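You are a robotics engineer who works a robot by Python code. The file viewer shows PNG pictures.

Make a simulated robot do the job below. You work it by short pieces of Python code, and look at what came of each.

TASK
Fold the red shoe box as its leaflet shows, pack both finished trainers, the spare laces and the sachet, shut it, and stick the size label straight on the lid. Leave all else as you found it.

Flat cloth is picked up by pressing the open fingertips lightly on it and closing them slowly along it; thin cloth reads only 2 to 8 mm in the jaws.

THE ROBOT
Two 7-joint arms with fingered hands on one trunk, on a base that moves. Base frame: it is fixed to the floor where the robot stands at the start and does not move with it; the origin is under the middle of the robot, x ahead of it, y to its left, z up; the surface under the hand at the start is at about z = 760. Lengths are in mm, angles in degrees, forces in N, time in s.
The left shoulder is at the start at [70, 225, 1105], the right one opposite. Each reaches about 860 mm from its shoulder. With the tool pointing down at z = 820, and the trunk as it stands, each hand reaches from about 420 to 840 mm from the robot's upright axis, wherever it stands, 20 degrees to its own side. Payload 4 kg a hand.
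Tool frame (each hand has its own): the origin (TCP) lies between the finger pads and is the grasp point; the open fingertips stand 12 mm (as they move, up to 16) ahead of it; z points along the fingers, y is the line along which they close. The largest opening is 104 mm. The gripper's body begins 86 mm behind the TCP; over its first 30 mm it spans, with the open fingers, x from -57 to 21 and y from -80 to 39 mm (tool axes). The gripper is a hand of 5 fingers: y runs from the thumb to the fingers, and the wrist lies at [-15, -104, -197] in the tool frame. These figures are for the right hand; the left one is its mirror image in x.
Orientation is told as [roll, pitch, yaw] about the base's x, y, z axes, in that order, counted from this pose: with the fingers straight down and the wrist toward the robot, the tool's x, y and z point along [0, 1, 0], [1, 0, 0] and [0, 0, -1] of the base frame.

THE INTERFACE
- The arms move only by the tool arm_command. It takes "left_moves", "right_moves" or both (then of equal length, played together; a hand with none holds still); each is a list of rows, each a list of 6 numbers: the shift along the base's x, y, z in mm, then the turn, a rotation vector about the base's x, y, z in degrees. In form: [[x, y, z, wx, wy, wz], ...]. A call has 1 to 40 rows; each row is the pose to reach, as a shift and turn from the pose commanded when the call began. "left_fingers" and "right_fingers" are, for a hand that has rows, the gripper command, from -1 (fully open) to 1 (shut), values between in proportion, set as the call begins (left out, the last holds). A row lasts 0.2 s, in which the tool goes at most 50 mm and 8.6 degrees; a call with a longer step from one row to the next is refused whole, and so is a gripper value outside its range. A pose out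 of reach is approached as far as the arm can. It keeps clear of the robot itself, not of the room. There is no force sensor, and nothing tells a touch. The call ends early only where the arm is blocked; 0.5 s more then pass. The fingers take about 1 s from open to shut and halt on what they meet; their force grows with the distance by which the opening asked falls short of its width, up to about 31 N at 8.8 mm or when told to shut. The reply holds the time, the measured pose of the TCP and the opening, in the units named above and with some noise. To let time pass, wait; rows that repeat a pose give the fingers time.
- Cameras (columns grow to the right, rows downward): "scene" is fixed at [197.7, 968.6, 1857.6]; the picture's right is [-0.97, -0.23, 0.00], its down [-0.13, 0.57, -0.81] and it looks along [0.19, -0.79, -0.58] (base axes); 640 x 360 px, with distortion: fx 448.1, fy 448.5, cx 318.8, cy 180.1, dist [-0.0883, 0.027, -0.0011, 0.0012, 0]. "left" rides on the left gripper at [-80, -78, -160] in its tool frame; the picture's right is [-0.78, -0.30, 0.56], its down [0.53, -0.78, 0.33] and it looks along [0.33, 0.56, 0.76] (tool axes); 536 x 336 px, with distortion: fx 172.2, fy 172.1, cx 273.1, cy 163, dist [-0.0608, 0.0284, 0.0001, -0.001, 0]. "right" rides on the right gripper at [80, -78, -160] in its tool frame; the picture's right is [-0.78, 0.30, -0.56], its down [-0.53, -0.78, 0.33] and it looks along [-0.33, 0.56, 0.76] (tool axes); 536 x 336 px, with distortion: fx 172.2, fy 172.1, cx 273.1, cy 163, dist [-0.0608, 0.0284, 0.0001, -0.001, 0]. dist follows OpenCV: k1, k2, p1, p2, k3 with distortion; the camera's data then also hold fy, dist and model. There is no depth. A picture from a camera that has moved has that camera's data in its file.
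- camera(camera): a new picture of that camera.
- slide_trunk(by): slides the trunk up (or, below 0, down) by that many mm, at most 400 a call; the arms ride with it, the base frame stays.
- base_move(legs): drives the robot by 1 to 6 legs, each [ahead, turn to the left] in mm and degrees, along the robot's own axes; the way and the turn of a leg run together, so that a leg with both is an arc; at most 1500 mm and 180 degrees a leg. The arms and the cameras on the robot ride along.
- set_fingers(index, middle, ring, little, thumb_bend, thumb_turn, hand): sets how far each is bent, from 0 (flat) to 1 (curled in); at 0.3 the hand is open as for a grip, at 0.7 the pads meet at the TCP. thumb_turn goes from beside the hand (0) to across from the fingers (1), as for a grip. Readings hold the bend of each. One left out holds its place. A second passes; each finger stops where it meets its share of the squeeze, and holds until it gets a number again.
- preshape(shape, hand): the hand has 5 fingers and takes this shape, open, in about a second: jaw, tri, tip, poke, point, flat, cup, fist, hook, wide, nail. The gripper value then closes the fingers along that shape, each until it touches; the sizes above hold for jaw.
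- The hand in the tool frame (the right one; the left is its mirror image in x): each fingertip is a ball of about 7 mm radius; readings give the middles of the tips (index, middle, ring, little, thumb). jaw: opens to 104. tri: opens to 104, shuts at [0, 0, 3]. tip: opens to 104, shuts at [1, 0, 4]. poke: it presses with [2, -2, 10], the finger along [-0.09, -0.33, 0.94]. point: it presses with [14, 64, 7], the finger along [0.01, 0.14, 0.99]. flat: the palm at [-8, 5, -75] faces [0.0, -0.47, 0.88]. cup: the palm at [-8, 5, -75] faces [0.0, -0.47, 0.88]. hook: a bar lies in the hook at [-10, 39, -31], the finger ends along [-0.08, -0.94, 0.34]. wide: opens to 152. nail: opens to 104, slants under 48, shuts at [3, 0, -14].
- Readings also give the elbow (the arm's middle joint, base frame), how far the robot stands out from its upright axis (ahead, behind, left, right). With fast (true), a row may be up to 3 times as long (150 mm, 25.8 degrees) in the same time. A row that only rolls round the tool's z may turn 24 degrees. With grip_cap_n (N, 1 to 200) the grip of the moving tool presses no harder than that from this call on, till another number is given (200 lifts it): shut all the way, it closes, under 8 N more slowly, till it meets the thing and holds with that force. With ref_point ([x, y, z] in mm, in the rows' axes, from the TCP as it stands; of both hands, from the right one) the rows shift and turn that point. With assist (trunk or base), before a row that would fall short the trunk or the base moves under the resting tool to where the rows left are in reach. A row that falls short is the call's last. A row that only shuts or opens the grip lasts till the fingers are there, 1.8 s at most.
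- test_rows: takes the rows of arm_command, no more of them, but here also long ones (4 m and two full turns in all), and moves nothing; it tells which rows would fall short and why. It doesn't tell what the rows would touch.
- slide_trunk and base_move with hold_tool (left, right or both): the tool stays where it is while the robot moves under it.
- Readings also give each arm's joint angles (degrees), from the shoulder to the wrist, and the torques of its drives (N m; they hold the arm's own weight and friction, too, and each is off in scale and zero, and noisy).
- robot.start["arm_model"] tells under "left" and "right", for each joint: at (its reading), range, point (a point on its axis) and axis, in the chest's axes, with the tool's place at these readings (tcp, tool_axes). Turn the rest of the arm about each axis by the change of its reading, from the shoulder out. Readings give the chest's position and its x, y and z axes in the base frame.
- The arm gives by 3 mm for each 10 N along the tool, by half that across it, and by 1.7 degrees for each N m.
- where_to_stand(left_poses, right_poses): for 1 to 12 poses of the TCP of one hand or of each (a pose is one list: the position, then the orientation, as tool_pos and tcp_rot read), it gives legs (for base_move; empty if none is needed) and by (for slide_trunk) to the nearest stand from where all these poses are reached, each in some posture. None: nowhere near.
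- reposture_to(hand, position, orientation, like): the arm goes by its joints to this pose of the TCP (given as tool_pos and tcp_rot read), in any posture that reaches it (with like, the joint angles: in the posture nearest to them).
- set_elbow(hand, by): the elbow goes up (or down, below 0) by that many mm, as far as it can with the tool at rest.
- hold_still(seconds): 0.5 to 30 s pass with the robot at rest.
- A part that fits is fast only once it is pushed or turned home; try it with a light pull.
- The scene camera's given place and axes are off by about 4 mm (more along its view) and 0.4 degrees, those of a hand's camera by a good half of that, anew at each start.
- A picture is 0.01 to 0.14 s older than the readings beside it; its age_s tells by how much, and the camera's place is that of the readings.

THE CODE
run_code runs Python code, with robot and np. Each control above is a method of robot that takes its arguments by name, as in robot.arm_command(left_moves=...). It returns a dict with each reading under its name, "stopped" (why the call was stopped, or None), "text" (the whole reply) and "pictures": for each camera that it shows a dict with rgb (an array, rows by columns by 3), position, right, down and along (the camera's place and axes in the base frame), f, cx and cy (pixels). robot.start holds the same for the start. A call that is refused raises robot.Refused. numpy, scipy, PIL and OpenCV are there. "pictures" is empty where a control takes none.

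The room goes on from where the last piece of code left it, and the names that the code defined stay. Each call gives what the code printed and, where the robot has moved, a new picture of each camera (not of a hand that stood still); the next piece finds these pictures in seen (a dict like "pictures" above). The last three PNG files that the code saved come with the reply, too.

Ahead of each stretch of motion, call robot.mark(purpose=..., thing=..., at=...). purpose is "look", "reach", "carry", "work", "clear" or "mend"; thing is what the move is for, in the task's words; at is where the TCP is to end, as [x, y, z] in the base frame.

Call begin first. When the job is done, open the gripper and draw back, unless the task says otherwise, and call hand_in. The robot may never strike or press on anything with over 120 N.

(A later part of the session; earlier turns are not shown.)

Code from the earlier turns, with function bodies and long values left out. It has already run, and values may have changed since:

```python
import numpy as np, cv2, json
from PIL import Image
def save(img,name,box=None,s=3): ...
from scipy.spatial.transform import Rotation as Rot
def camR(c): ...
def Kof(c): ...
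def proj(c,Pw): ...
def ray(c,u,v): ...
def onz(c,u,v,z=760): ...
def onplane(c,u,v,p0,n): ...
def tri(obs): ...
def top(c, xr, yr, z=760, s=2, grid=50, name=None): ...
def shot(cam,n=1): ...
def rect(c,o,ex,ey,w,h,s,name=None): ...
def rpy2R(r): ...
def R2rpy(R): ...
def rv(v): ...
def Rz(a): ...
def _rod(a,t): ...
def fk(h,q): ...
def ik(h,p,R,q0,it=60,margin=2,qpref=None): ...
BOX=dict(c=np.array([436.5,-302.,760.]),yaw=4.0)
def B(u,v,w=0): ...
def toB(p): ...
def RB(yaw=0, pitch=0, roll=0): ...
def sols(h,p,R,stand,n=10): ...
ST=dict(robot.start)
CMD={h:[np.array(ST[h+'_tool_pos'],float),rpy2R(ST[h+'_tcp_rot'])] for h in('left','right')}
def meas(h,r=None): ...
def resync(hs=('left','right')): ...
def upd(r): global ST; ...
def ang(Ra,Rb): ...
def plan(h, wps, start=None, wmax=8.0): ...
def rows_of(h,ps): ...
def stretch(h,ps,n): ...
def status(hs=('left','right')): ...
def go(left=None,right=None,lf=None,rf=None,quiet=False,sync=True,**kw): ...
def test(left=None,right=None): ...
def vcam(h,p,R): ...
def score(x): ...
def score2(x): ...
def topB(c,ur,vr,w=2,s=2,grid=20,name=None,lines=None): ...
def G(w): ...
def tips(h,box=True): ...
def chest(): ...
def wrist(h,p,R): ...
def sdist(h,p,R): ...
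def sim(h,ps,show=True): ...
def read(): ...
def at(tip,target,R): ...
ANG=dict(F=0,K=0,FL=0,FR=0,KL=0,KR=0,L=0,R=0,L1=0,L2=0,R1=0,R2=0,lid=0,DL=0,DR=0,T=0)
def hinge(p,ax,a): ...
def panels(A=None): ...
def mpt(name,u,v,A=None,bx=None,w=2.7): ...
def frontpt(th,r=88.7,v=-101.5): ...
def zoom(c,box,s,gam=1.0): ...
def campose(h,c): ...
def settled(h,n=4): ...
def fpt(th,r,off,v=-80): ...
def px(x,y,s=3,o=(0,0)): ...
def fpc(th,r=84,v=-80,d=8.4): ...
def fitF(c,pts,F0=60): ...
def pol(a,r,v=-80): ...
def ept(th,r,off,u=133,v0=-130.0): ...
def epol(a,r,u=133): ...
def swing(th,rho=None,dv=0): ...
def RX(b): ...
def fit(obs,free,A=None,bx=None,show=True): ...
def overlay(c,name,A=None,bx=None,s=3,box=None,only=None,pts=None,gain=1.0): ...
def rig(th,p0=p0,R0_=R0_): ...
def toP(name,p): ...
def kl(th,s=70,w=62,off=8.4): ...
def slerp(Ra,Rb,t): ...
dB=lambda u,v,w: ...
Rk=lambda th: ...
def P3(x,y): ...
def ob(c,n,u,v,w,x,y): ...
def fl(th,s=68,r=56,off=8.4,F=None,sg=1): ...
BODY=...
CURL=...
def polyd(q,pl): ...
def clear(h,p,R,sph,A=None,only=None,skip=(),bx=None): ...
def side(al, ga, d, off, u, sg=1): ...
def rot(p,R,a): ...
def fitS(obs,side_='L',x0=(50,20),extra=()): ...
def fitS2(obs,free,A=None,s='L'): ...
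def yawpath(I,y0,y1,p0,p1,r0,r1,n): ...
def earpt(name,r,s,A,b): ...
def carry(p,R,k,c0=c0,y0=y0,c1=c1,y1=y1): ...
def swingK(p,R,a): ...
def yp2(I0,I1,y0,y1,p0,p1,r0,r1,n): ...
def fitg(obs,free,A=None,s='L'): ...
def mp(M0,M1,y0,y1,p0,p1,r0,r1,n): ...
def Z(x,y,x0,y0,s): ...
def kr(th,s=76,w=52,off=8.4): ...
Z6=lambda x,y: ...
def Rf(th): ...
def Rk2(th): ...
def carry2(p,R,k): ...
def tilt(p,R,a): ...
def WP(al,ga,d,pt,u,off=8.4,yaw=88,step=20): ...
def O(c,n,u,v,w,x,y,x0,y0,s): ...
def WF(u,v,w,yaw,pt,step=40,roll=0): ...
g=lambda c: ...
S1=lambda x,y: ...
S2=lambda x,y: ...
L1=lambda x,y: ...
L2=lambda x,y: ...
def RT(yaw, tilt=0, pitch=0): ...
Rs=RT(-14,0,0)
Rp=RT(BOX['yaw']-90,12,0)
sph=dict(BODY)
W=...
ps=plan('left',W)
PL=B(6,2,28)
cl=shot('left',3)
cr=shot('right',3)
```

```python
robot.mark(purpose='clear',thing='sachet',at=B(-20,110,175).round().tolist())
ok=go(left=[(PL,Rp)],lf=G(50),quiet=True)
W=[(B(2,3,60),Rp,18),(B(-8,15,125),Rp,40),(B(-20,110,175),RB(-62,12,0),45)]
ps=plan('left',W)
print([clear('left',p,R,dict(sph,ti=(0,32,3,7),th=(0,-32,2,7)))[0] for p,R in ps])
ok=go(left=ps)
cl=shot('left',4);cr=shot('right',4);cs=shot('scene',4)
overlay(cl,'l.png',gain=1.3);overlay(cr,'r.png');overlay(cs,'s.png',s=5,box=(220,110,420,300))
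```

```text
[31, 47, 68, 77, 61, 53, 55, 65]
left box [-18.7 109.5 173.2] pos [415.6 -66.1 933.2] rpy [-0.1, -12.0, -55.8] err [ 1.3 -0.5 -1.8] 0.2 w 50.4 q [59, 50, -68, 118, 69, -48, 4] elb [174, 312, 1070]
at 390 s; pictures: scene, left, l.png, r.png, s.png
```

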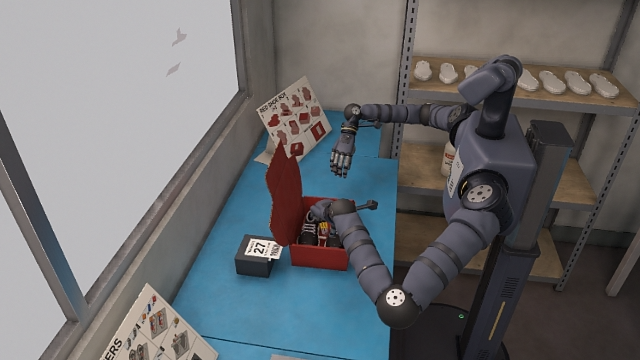

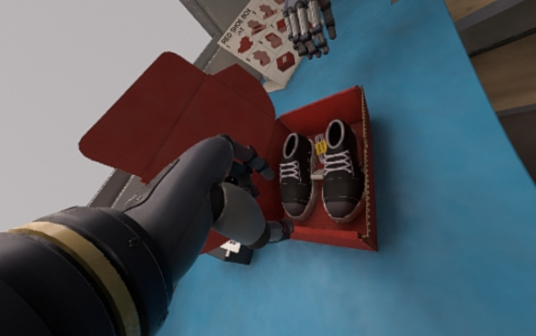

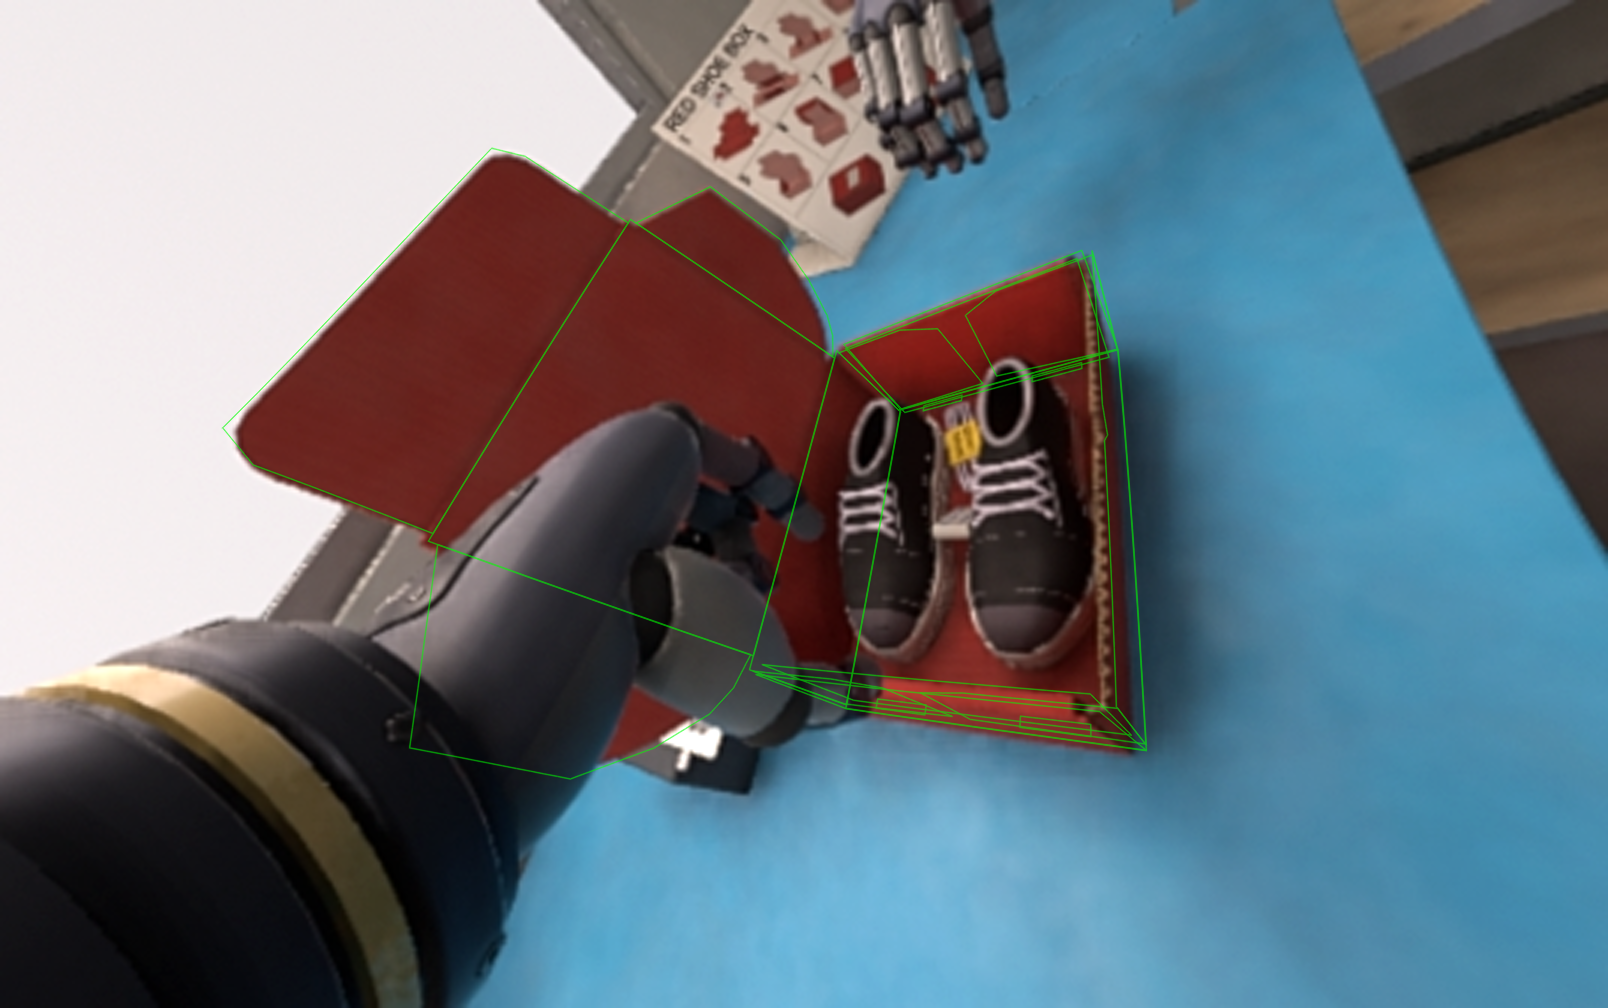

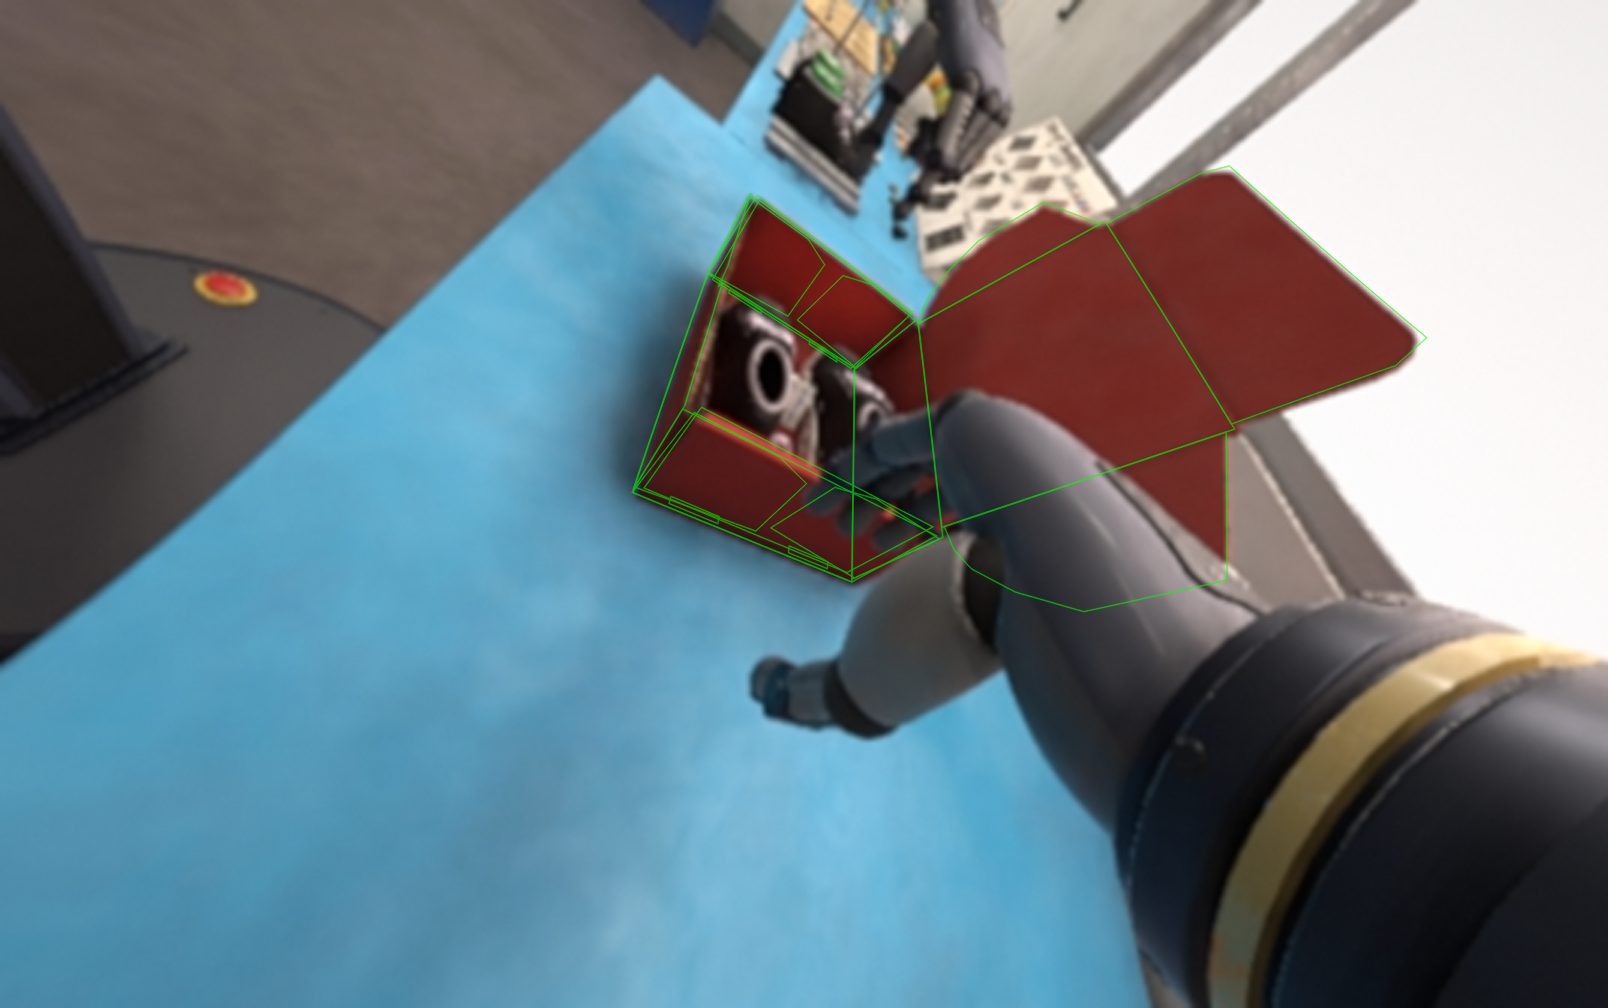

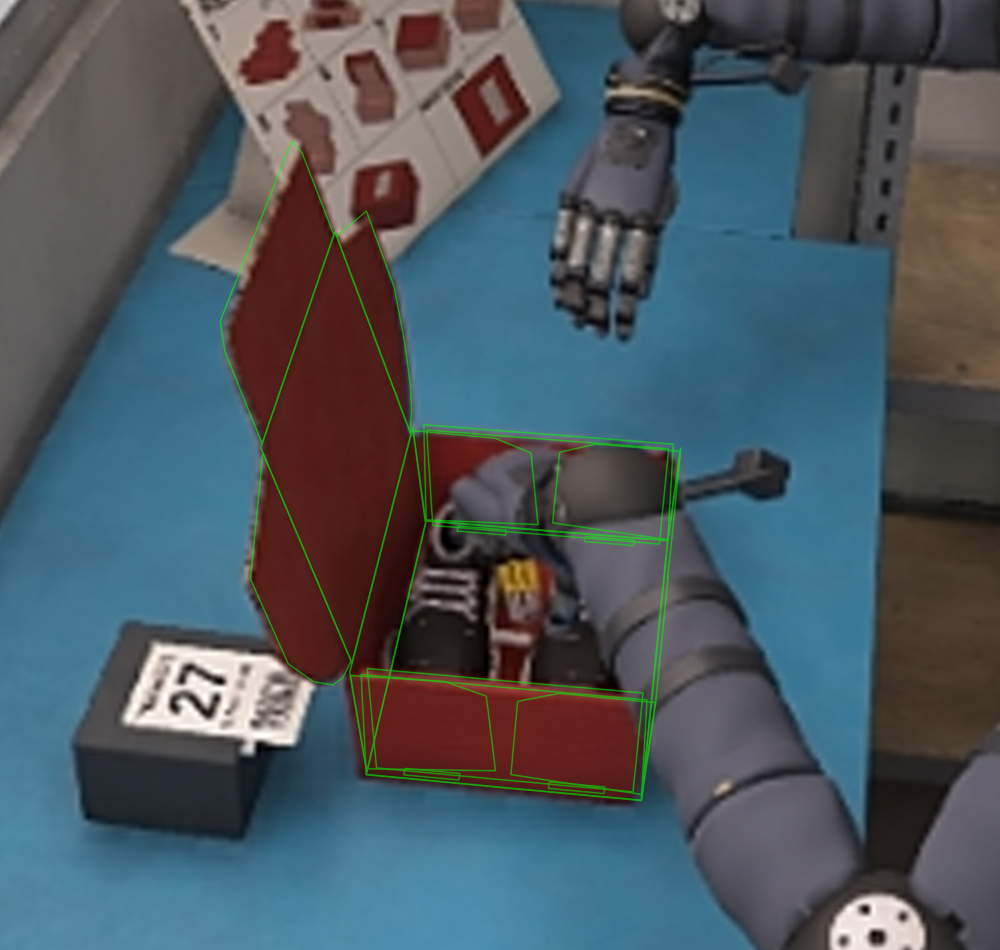

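```python
print(BOX,ANG)
Image.fromarray(zoom(cl,(230,50,400,270),5,0.6)).save('l.png')
Image.fromarray(zoom(cr,(190,40,490,210),5,0.7)).save('r.png')
```

```text
{'c': array([ 445.71451538, -173.05265246,  760.        ]), 'yaw': np.float64(6.0477438247381645)} {'F': 86.5, 'K': 85, 'FL': 90, 'FR': 90, 'KL': 90, 'KR': 94, 'L': 90, 'R': 90, 'L1': 90, 'L2': 90, 'R1': 90, 'R2': 90, 'lid': -11, 'DL': 0, 'DR': -2, 'T': 0}
at 390 s; pictures: l.png, r.png
```

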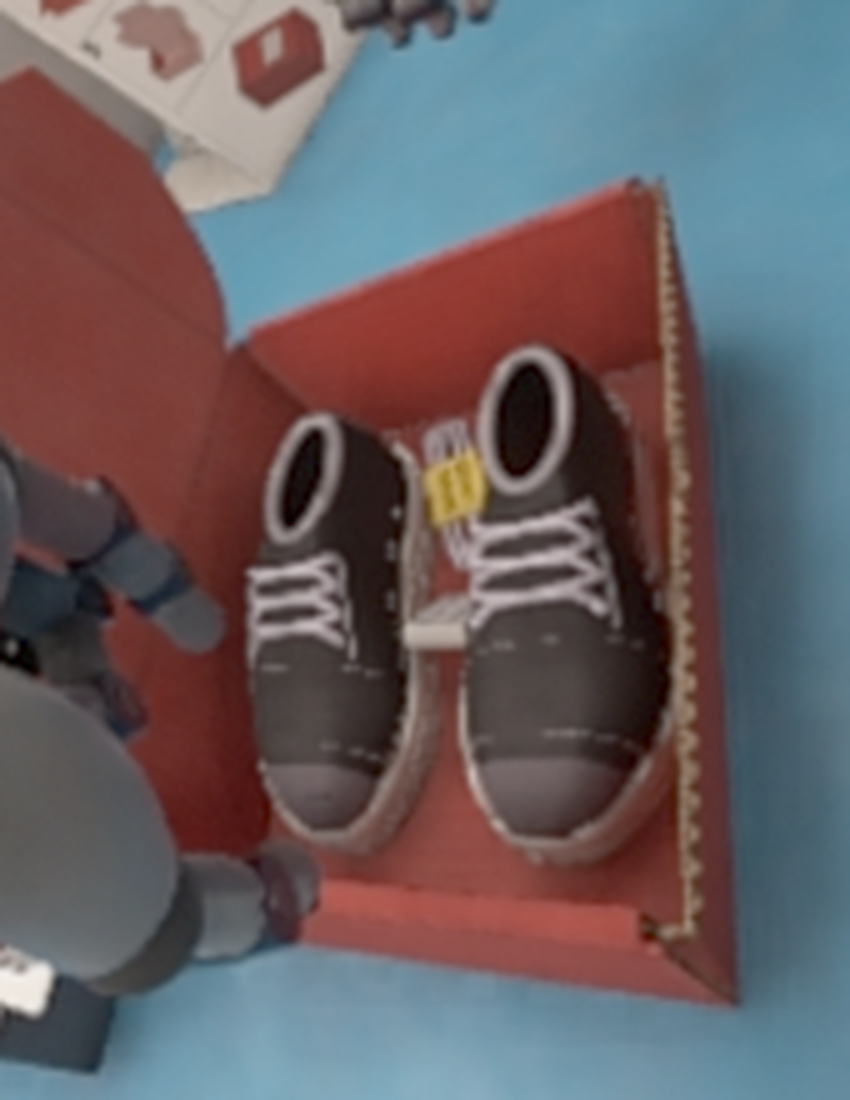

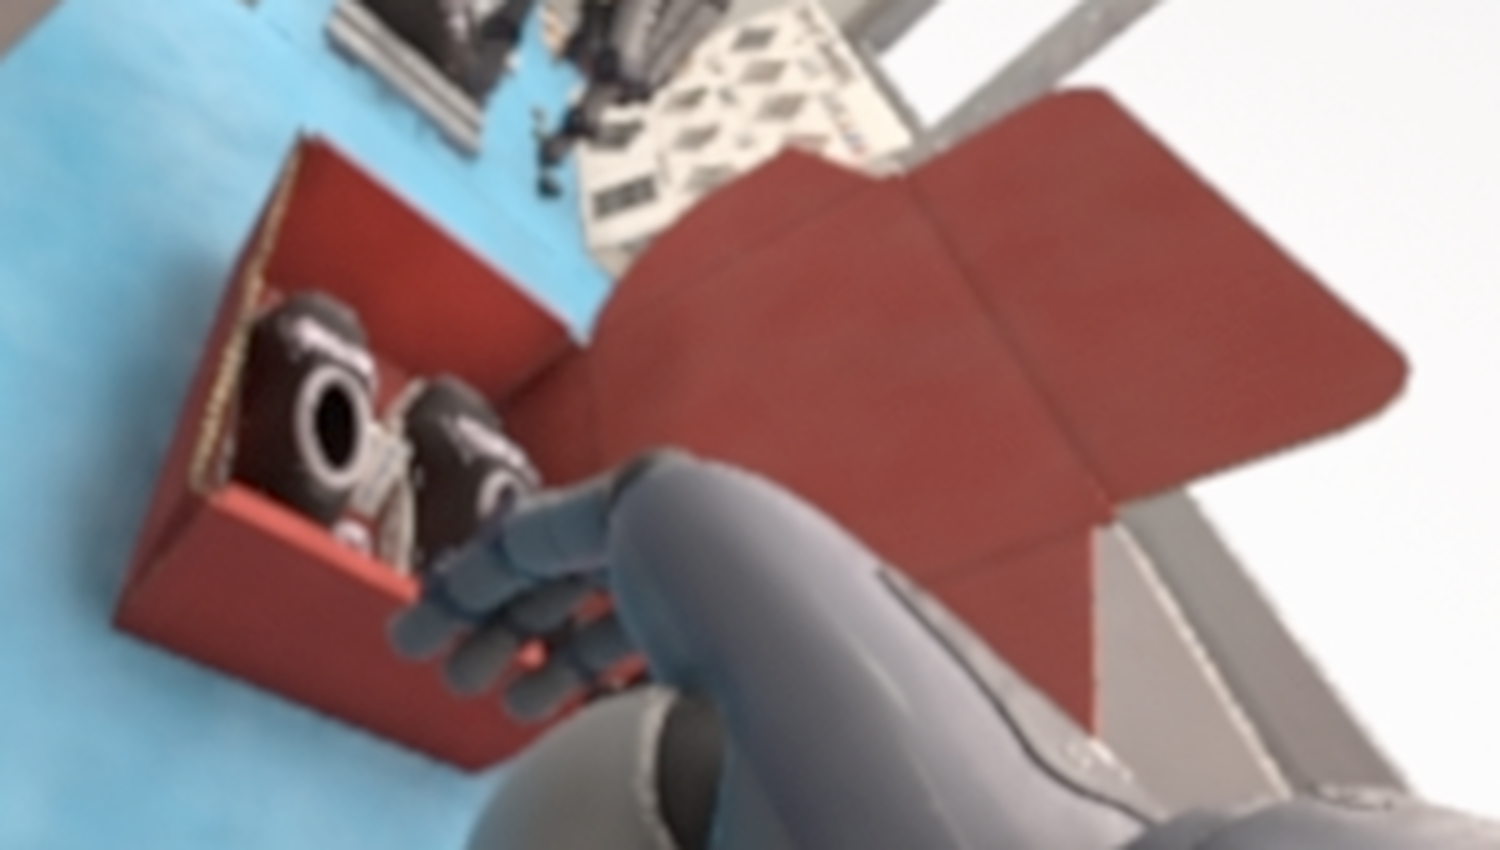

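```python
obs=[O(cl,'base',-93.4,134.4,0,739,1003,230,50,5),O(cl,'F',-183,130.5,1.4,692,936,230,50,5),O(cl,'F',-183,-130.5,1.4,660,180,230,50,5),
O(cl,'DR',328,-204,1.4,35,67,230,50,5),O(cl,'lid',183,-122,2.8,228,350,230,50,5),ob(cl,'lid',362,126,2.8,420,543),
O(cr,'base',-93.4,-134.4,0,114,624,190,40,5),O(cr,'base',93.4,-134.4,0,475,773,190,40,5),O(cr,'F',-183,-130.5,1.4,198,487,190,40,5),O(cr,'F',-183,130.5,1.4,303,130,190,40,5),
O(cr,'DL',328,204,1.4,790,147,190,40,5),O(cr,'lid',362,-126,2.8,1114,518,190,40,5),O(cr,'lid',183,122,2.8,585,346,190,40,5),
O(cs,'base',93.4,134.4,0,360,776,220,110,5),O(cs,'DR',328,-204,1.4,366,212,220,110,5),O(cs,'DL',328,204,1.4,246,582,220,110,5)]
A1,b1=fit(obs,['u','v','yaw','F','K','lid','DL','DR'])
A2,b2=fit(obs,['u','v','yaw','F','K','lid'])
robot.mark(purpose='reach',thing='dust flaps of the lid',at=B(120,215,215).round().tolist())
for h in('left','right'):
    r=upd(robot.preshape(shape='point',hand=h));print(h,ST[h+'_fingertips'])
cl2=shot('left',3);cr2=shot('right',3)
save(g(cl2)['rgb'],'l.png');save(g(cr2)['rgb'],'r.png')
```

```text
{'u': 5.9, 'v': 0.6, 'yaw': -0.2, 'F': 85.0, 'K': 84.8, 'lid': -8.4, 'DL': -2.7, 'DR': -3.6} c [ 451.6 -171.9  760. ] yaw 5.9 res [ 0.7  0.7 -0.2 -1.3  0.2 -1.4 -1.2 -1.1  1.1 -0.2 -0.4  1.2 -0.4  0.6
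  0.7  0.8  0.4 -1.7  0.9 -0.7  0.8 -1.2  0.5 -0.4  0.3 -0.5 -1.2  0.1
 -0.5 -0.5 -0.8 -1. ]
{'u': 5.9, 'v': 0.6, 'yaw': -0.2, 'F': 85.0, 'K': 84.5, 'lid': -8.7} c [ 451.5 -171.8  760. ] yaw 5.8 res [ 0.6  0.8 -0.3 -1.1  0.2 -1.4 -1.1 -1.3  0.9 -0.1 -0.4  1.4 -0.5  0.6
  0.6  0.8  0.4 -1.8  0.9 -0.7  0.7 -1.7  0.8  0.4  0.4 -0.4 -1.2  0.1
 -0.4 -0.6 -0.3 -1. ]
left [[-14.0, 67.6, -1.9], [9.6, -7.6, -51.5], [25.1, -9.4, -58.9], [36.9, -10.6, -60.0], [-18.8, 34.5, -27.7]]
right [[13.9, 64.2, -0.9], [-10.2, -7.4, -52.2], [-24.6, -8.6, -58.4], [-37.3, -9.9, -60.7], [17.9, 32.4, -26.3]]
at 393 s; pictures: scene, right, left, l.png, r.png
```

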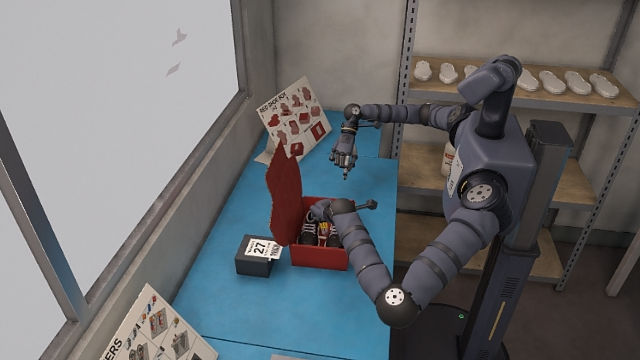

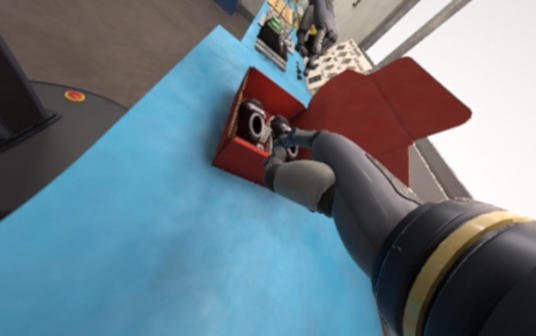

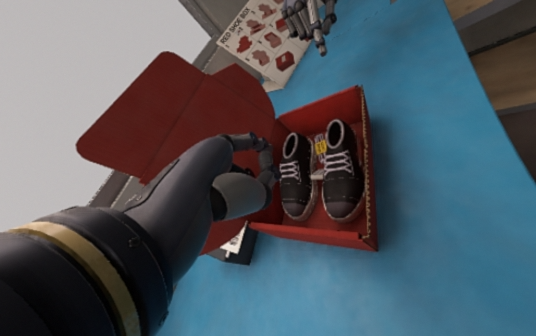

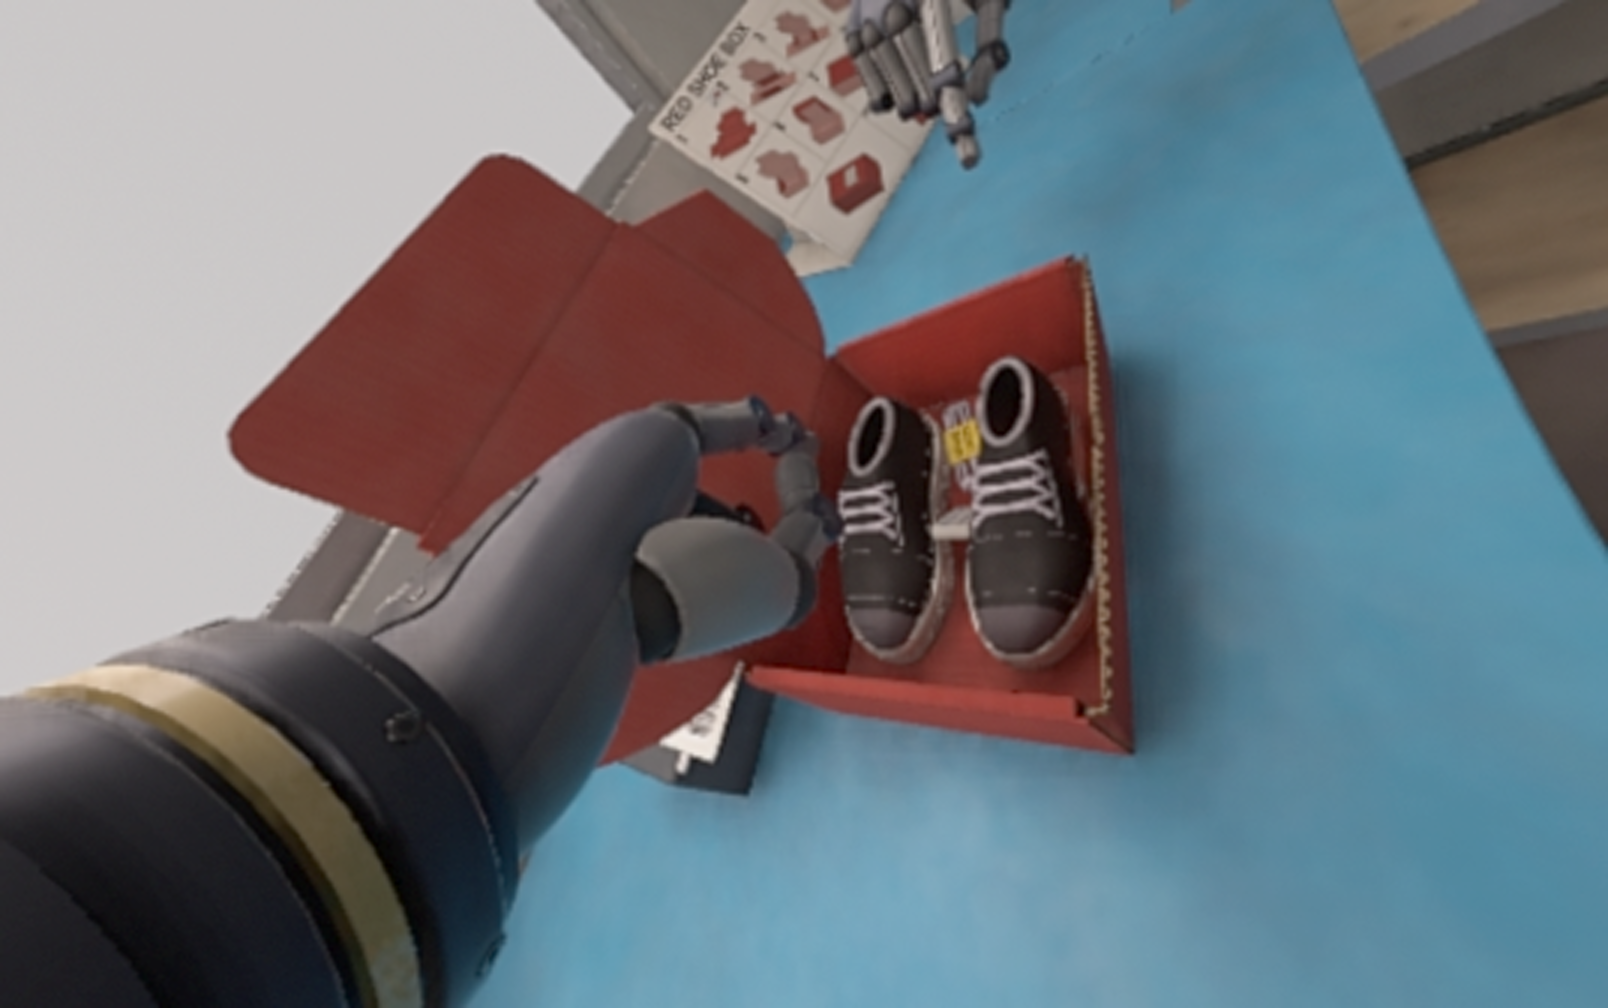

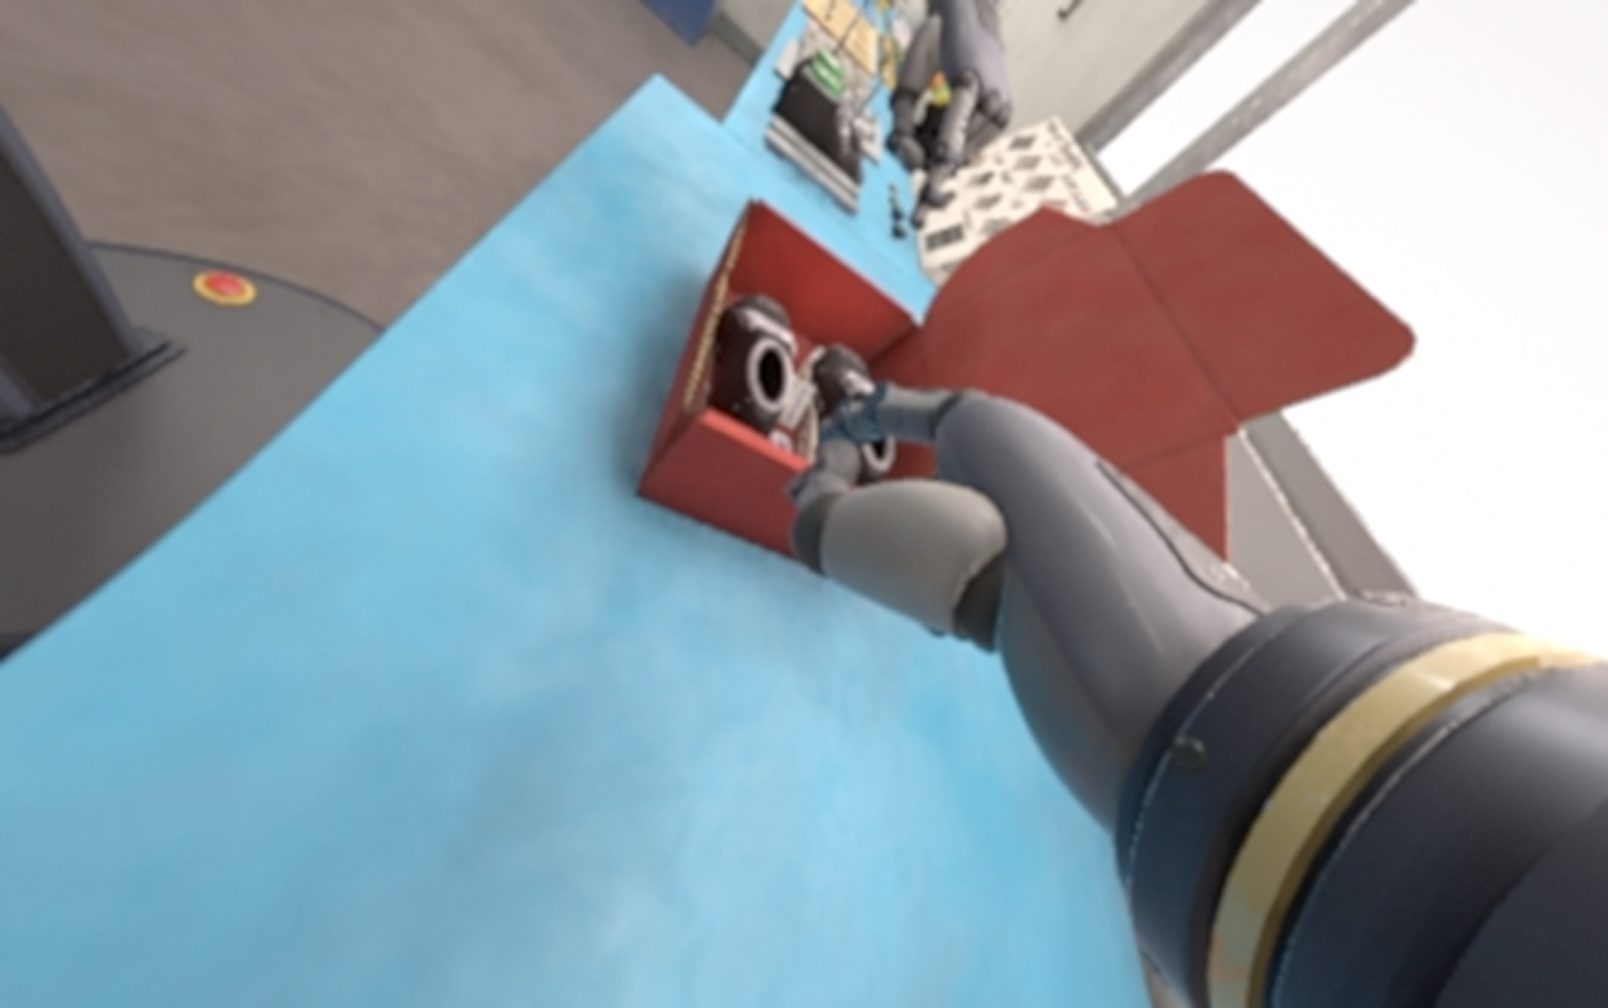

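```python
BOX.update(b1);ANG.update(A1)
PT=dict(BODY);PT.pop('tm');PT.update({k:CURL[k] for k in('p2','p3','p4','d2','d3','d4')})
PT.update(tht=(18,33,-27,8),thi=(21,10,-28,9),thm=(16,-18,-45,13),thc=(10,-35,-72,19),pip=(13,52,-48,10))
IDX=dict(it=(14,65,-1,7.5),dip=(14,61,-24,8.5))
TIPI={h:np.array(ST[h+'_fingertips'][0]) for h in('left','right')}
def lidframe(phi):
    M=panels({'lid':phi+90-ANG['K']})['lid'][0];A_=(M@np.array([183,0,1.4,1]))[:3]
    return A_,M[:3,0],M[:3,2]   # hinge (mid thickness), e_s, e_n (inner normal)
print(lidframe(ANG['lid']+ANG['K']-90),lidframe(0),lidframe(90))
def flap_pt(sg,s,d,th,phi,off=0):
    M=panels({'lid':phi+90-ANG['K'],'DL':th,'DR':th})['DL' if sg>0 else 'DR'][0]
    return (M@np.array([183+s,sg*(122+d),1.4-off,1]))[:3]
print(flap_pt(1,100,0,90,0),flap_pt(1,100,82,90,0),flap_pt(1,100,82,90,0,9))
def Rfing(sg,al,be,ro):
    R=RB(-sg*al,90-be-8,0);f=R@np.array([0,.14,.99]);f/=np.linalg.norm(f)
    return rv(f*ro*sg)@R
for sg in(1,-1):
    R=Rfing(sg,30,34,25);print((Rz(BOX['yaw']).T@R).round(2))
```

```text
(array([100.17518697,   0.        ,  92.03203803]), array([0.23496995, 0.        , 0.97200263]), array([-0.97200263,  0.        ,  0.23496995])) (array([100.17518697,   0.        ,  92.03203803]), array([7.18264329e-17, 0.00000000e+00, 1.00000000e+00]), array([-1.00000000e+00,  0.00000000e+00,  7.05186059e-17])) (array([100.17518697,   0.        ,  92.03203803]), array([-1.00000000e+00,  0.00000000e+00, -2.77418604e-18]), array([-2.77418604e-18,  0.00000000e+00, -1.00000000e+00]))
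[100.17518697 122.         192.03203803] [ 18.17518697 122.         192.03203803] [ 18.17518697 131.         192.03203803]
[[ 0.66  0.33  0.68]
 [ 0.67 -0.67 -0.32]
 [ 0.35  0.67 -0.66]]
[[-0.66  0.33  0.68]
 [ 0.67  0.67  0.32]
 [-0.35  0.67 -0.66]]
at 393 s; pictures: none, as the robot has not moved
```

```python
PH0=ANG['lid']+ANG['K']-90
HS={'left':1,'right':-1}
def pose_edge(h,th,phi,al,be,ro,L=27,se=133,gap=0):
    sg=HS[h];R=Rfing(sg,al,be,ro);Rb=Rz(BOX['yaw']).T@R;f=Rb@np.array([0,.14,.99]);f/=np.linalg.norm(f)
    es=lidframe(phi)[1];n=np.cross(f,es);n/=np.linalg.norm(n);n*=np.sign(n[1]*sg)
    tip=flap_pt(sg,se,82,th,phi)+n*(8.5+gap)+f*L
    return at(TIPI[h],B(*tip),R),R,tip
def pose_face(h,s,d,th,phi,al,be,ro,gap=0):
    sg=HS[h];R=Rfing(sg,al,be,ro);tip=flap_pt(sg,s,d,th,phi,8.6+gap)
    return at(TIPI[h],B(*tip),R),R,tip
def inflap(h,tip,th,phi):
    sg=HS[h];M=panels({'lid':phi+90-ANG['K'],'DL':th,'DR':th})['DL' if sg>0 else 'DR'][0];q=np.linalg.inv(M)@np.r_[tip,1]
    return np.array([q[0]-183,sg*q[1]-122,1.4-q[2]])
def AA(th,phi): return {'lid':phi+90-ANG['K'],'DL':th,'DR':th}
SEQ={}
for h in HS:
    out=[]
    for th,phi,be in [(-3,PH0,34),(6,PH0+2,33),(16,PH0+4.5,32),(27,PH0+7,31),(38,-4,30),(49,-2,29),(58,0,28)]:
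        p,R,t=pose_edge(h,th,phi,30,be,22);out.append((p,R,th,phi,t))
    s_,d_,o_=inflap(h,t,th,phi);print(h,s_,d_,o_)
    for th,phi,al,be in [(69,0,35,29),(80,1,41,30),(91,2,47,31),(100,4,52,32),(100,12,54,34),(100,20,56,36),(100,28,58,38),(99,36,60,40),(97,43,62,42),(96,49,63,43),(95,54,64,44)]:
        p,R,t=pose_face(h,s_,d_,th,phi,al,be,22);out.append((p,R,th,phi,t))
    SEQ[h]=out
    for p,R,th,phi,t in out: print(th,round(phi),t.round(),clear(h,p,R,PT,AA(th,phi)),clear(h,p,R,IDX,AA(th,phi)),'wr',wrist(h,p,R).round())
    sim(h,[(p,R) for p,R,*_ in out]);
```

```text
left 120.34468600546666 58.460744413503676 9.327190044883354
-3 -14 [159. 200. 204.] (13, 'tht', 'DL') (-2, 'dip', 'DL') wr [395. 216. 990.]
6 -12 [142. 200. 209.] (12, 'tht', 'DL') (-2, 'dip', 'DL') wr [378. 214. 990.]
16 -9 [123. 197. 212.] (12, 'tht', 'DL') (-2, 'dip', 'DL') wr [359. 209. 989.]
27 -7 [103. 191. 214.] (12, 'tht', 'DL') (-2, 'dip', 'DL') wr [339. 201. 986.]
38 -4 [ 83. 182. 214.] (12, 'tht', 'DL') (-2, 'dip', 'DL') wr [321. 191. 982.]
49 -2 [ 68. 171. 214.] (12, 'tht', 'DL') (-2, 'dip', 'DL') wr [306. 179. 978.]
58 0 [ 56. 161. 212.] (12, 'tht', 'DL') (-2, 'dip', 'DL') wr [295. 167. 972.]
69 0 [ 49. 151. 212.] (18, 'pip', 'DL') (-1, 'it', 'DL') wr [305. 173. 976.]
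80 1 [ 42. 141. 211.] (25, 'pip', 'DL') (-1, 'it', 'DL') wr [321. 179. 979.]
91 2 [ 37. 130. 210.] (32, 'pip', 'DL') (-1, 'it', 'DL') wr [340. 183. 983.]
100 4 [ 33. 120. 208.] (37, 'pip', 'DL') (-1, 'it', 'DL') wr [356. 184. 985.]
100 12 [ 17. 120. 197.] (36, 'pip', 'DL') (-1, 'it', 'DL') wr [350. 186. 983.]
100 20 [  4. 120. 185.] (35, 'pip', 'DL') (-1, 'it', 'DL') wr [345. 187. 979.]
100 28 [ -8. 120. 171.] (34, 'pip', 'DL') (-1, 'it', 'DL') wr [342. 188. 973.]
99 36 [-18. 121. 155.] (32, 'pip', 'DL') (-1, 'it', 'DL') wr [342. 190. 966.]
97 43 [-25. 123. 140.] (32, 'pip', 'DL') (-1, 'it', 'DL') wr [344. 192. 959.]
96 49 [-29. 124. 126.] (31, 'pip', 'DL') (-1, 'it', 'DL') wr [345. 193. 950.]
95 54 [-32. 125. 115.] (31, 'pip', 'DL') (-1, 'it', 'DL') wr [347. 194. 943.]
(473, 0, [68, 60, -94, 92, 66, 16, -7], [142, 348, 1112])
(440, 0, [60, 64, -87, 101, 74, 16, -20], [112, 360, 1102])
(406, 0, [52, 67, -81, 109, 87, 18, -38], [89, 365, 1093])
(384, 0, [48, 66, -81, 114, 96, 22, -51], [83, 364, 1084])
(404, 0, [59, 66, -89, 109, 62, 19, -14], [102, 363, 1101])
(432, 0, [75, 61, -106, 102, 40, 26, 12], [139, 353, 1129])
(426, 0, [78, 62, -113, 104, 34, 27, 17], [138, 355, 1139])
(431, 0, [81, 60, -118, 103, 29, 29, 21], [145, 352, 1143])
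(442, 0, [81, 58, -122, 100, 25, 31, 23], [155, 347, 1143])
(448, 0, [81, 57, -123, 99, 24, 32, 24], [160, 343, 1141])
right 120.34468600546666 58.460744413503676 9.32719004488335
-3 -14 [ 159. -200.  204.] (13, 'tht', 'DR') (-1, 'dip', 'DR') wr [ 476. -564.  988.]
6 -12 [ 142. -200.  209.] (13, 'tht', 'DR') (-1, 'dip', 'DR') wr [ 459. -565.  988.]
16 -9 [ 123. -197.  212.] (13, 'tht', 'DR') (-1, 'dip', 'DR') wr [ 439. -564.  987.]
27 -7 [ 103. -191.  214.] (12, 'tht', 'DR') (-1, 'dip', 'DR') wr [ 419. -561.  985.]
38 -4 [  83. -182.  214.] (12, 'tht', 'DR') (-1, 'dip', 'DR') wr [ 399. -554.  981.]
49 -2 [  68. -171.  214.] (12, 'tht', 'DR') (-1, 'dip', 'DR') wr [ 382. -545.  976.]
58 0 [  56. -161.  212.] (12, 'tht', 'DR') (-1, 'dip', 'DR') wr [ 369. -536.  970.]
69 0 [  49. -151.  212.] (18, 'pip', 'DR') (-1, 'it', 'DR') wr [ 380. -539.  974.]
80 1 [  42. -141.  211.] (25, 'pip', 'DR') (-1, 'it', 'DR') wr [ 396. -542.  978.]
91 2 [  37. -130.  210.] (32, 'pip', 'DR') (-1, 'it', 'DR') wr [ 415. -542.  981.]
100 4 [  33. -120.  208.] (37, 'pip', 'DR') (-1, 'it', 'DR') wr [ 432. -540.  983.]
100 12 [  17. -120.  197.] (36, 'pip', 'DR') (-1, 'it', 'DR') wr [ 426. -543.  981.]
100 20 [   4. -120.  185.] (35, 'pip', 'DR') (-1, 'it', 'DR') wr [ 421. -545.  977.]
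100 28 [  -8. -120.  171.] (34, 'pip', 'DR') (-1, 'it', 'DR') wr [ 419. -547.  971.]
99 36 [ -18. -121.  155.] (33, 'pip', 'DR') (-1, 'it', 'DR') wr [ 418. -549.  964.]
97 43 [ -25. -123.  140.] (32, 'pip', 'DR') (-1, 'it', 'DR') wr [ 422. -551.  957.]
96 49 [ -29. -124.  126.] (31, 'pip', 'DR') (-1, 'it', 'DR') wr [ 422. -551.  948.]
95 54 [ -32. -125.  115.] (30, 'tht', 'R') (-1, 'it', 'DR') wr [ 425. -552.  941.]
(522, 0, [26, 41, -15, 78, 115, -41, -89], [167, -590, 963])
(492, 0, [18, 44, -11, 87, 117, -38, -89], [133, -605, 957])
(457, 0, [8, 45, -7, 96, 118, -35, -90], [95, -612, 950])
(431, 0, [2, 43, -4, 103, 118, -31, -92], [68, -609, 940])
(452, 0, [8, 44, -7, 98, 122, -44, -94], [94, -609, 946])
(479, 0, [17, 43, -13, 91, 124, -56, -95], [129, -602, 953])
(474, 0, [14, 46, -14, 92, 123, -59, -96], [118, -613, 959])
(479, 0, [14, 47, -16, 91, 123, -63, -97], [115, -617, 962])
(490, 0, [15, 47, -18, 88, 121, -66, -99], [118, -616, 962])
(495, 0, [15, 46, -19, 86, 121, -67, -101], [121, -614, 961])
at 393 s; pictures: none, as the robot has not moved
```

```python
APP={}
for h,sg in HS.items():
    p,R,t=pose_edge(h,-3,PH0,30,34,22,gap=12)
    R0=CMD[h][1];Rm=Rot.from_rotvec(Rot.from_matrix(R@R0.T).as_rotvec()*0.65).as_matrix()@R0
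    pm=at(TIPI[h],B(95,sg*228,205),Rm)
    APP[h]=plan(h,[(pm,Rm,40),(p,R,25)])
    print(h,len(APP[h]),[clear(h,p,R,{**PT,**IDX})[0] for p,R in APP[h]],toB(p).round())
test(left=APP['left']+[(p,R) for p,R,*_ in SEQ['left']],right=APP['right']+[(p,R) for p,R,*_ in SEQ['right']]);
```

```text
left 10 [93, 83, 71, 57, 43, 34, 18, 6, 9, 10] [150. 261. 165.]
right 8 [83, 96, 81, 55, 35, 14, 6, 10] [ 150. -261.  163.]
every row is in reach
left fingertips at the last pose, as now bent (base frame): [[407.0, -50.0, 875.0], [402.0, 42.0, 886.0], [414.0, 51.0, 893.0], [424.0, 57.0, 899.0], [391.0, -11.0, 877.0]]
right fingertips at the last pose, as now bent (base frame): [[431.0, -301.0, 875.0], [447.0, -390.0, 881.0], [460.0, -397.0, 888.0], [471.0, -399.0, 894.0], [423.0, -340.0, 876.0]]
at 393 s; pictures: scene
```

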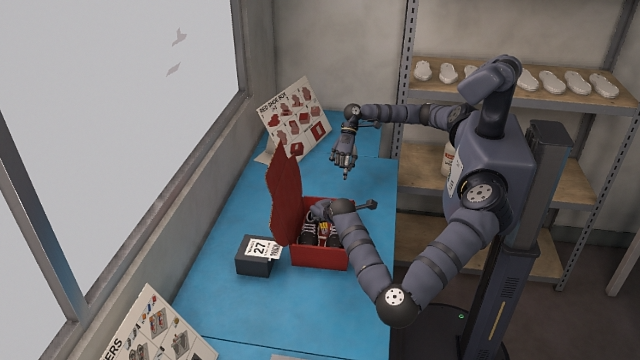

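```python
for h,sg in HS.items():
    p,R,t=pose_edge(h,-3,PH0,30,34,22,gap=10)
    R0=CMD[h][1];Rm=Rot.from_rotvec(Rot.from_matrix(R@R0.T).as_rotvec()*0.75).as_matrix()@R0
    pm=at(TIPI[h],B(115,sg*236,204),Rm)
    APP[h]=plan(h,[(pm,Rm,42),(p,R,22)])
    print(h,len(APP[h]),[clear(h,p,R,{**PT,**IDX})[0] for p,R in APP[h]])
robot.mark(purpose='reach',thing='dust flaps of the lid',at=APP['left'][-1][0].round().tolist())
ok=go(left=APP['left'],right=APP['right'])
cl=shot('left',4);cr=shot('right',4);cs=shot('scene',4)
for h in HS: print(tips(h)[[0,4]])
overlay(g(cl),'l.png');overlay(g(cr),'r.png');overlay(cs,'s.png',s=5,box=(220,110,420,300))
```

```text
left 9 [91, 77, 61, 44, 26, 26, 13, 11, 8]
right 8 [84, 98, 69, 42, 27, 14, 11, 8]
left box [150.5 260.2 163.8] pos [574.7 102.3 923.8] rpy [25.1, -43.3, -54.5] err [ 1.8  1.2 -1.2] 0.2 w 0.2 q [31, 50, -38, 90, 122, -17, -85] elb [102, 313, 994]
right box [ 146.8 -259.1  163.7] pos [ 624.1 -414.6  923.7] rpy [-25.2, -43.2, 66.5] err [-2.7  0.4  0.6] 0.1 w 96.1 q [26, 40, -14, 76, 115, -43, -90] elb [171, -586, 962]
[[164.9 210.6 202.3]
 [131.3 237.2 197.5]]
[[ 160.  -209.3  202.4]
 [ 127.8 -236.2  196.5]]
at 396 s; pictures: scene, right, left, l.png, r.png, s.png
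```

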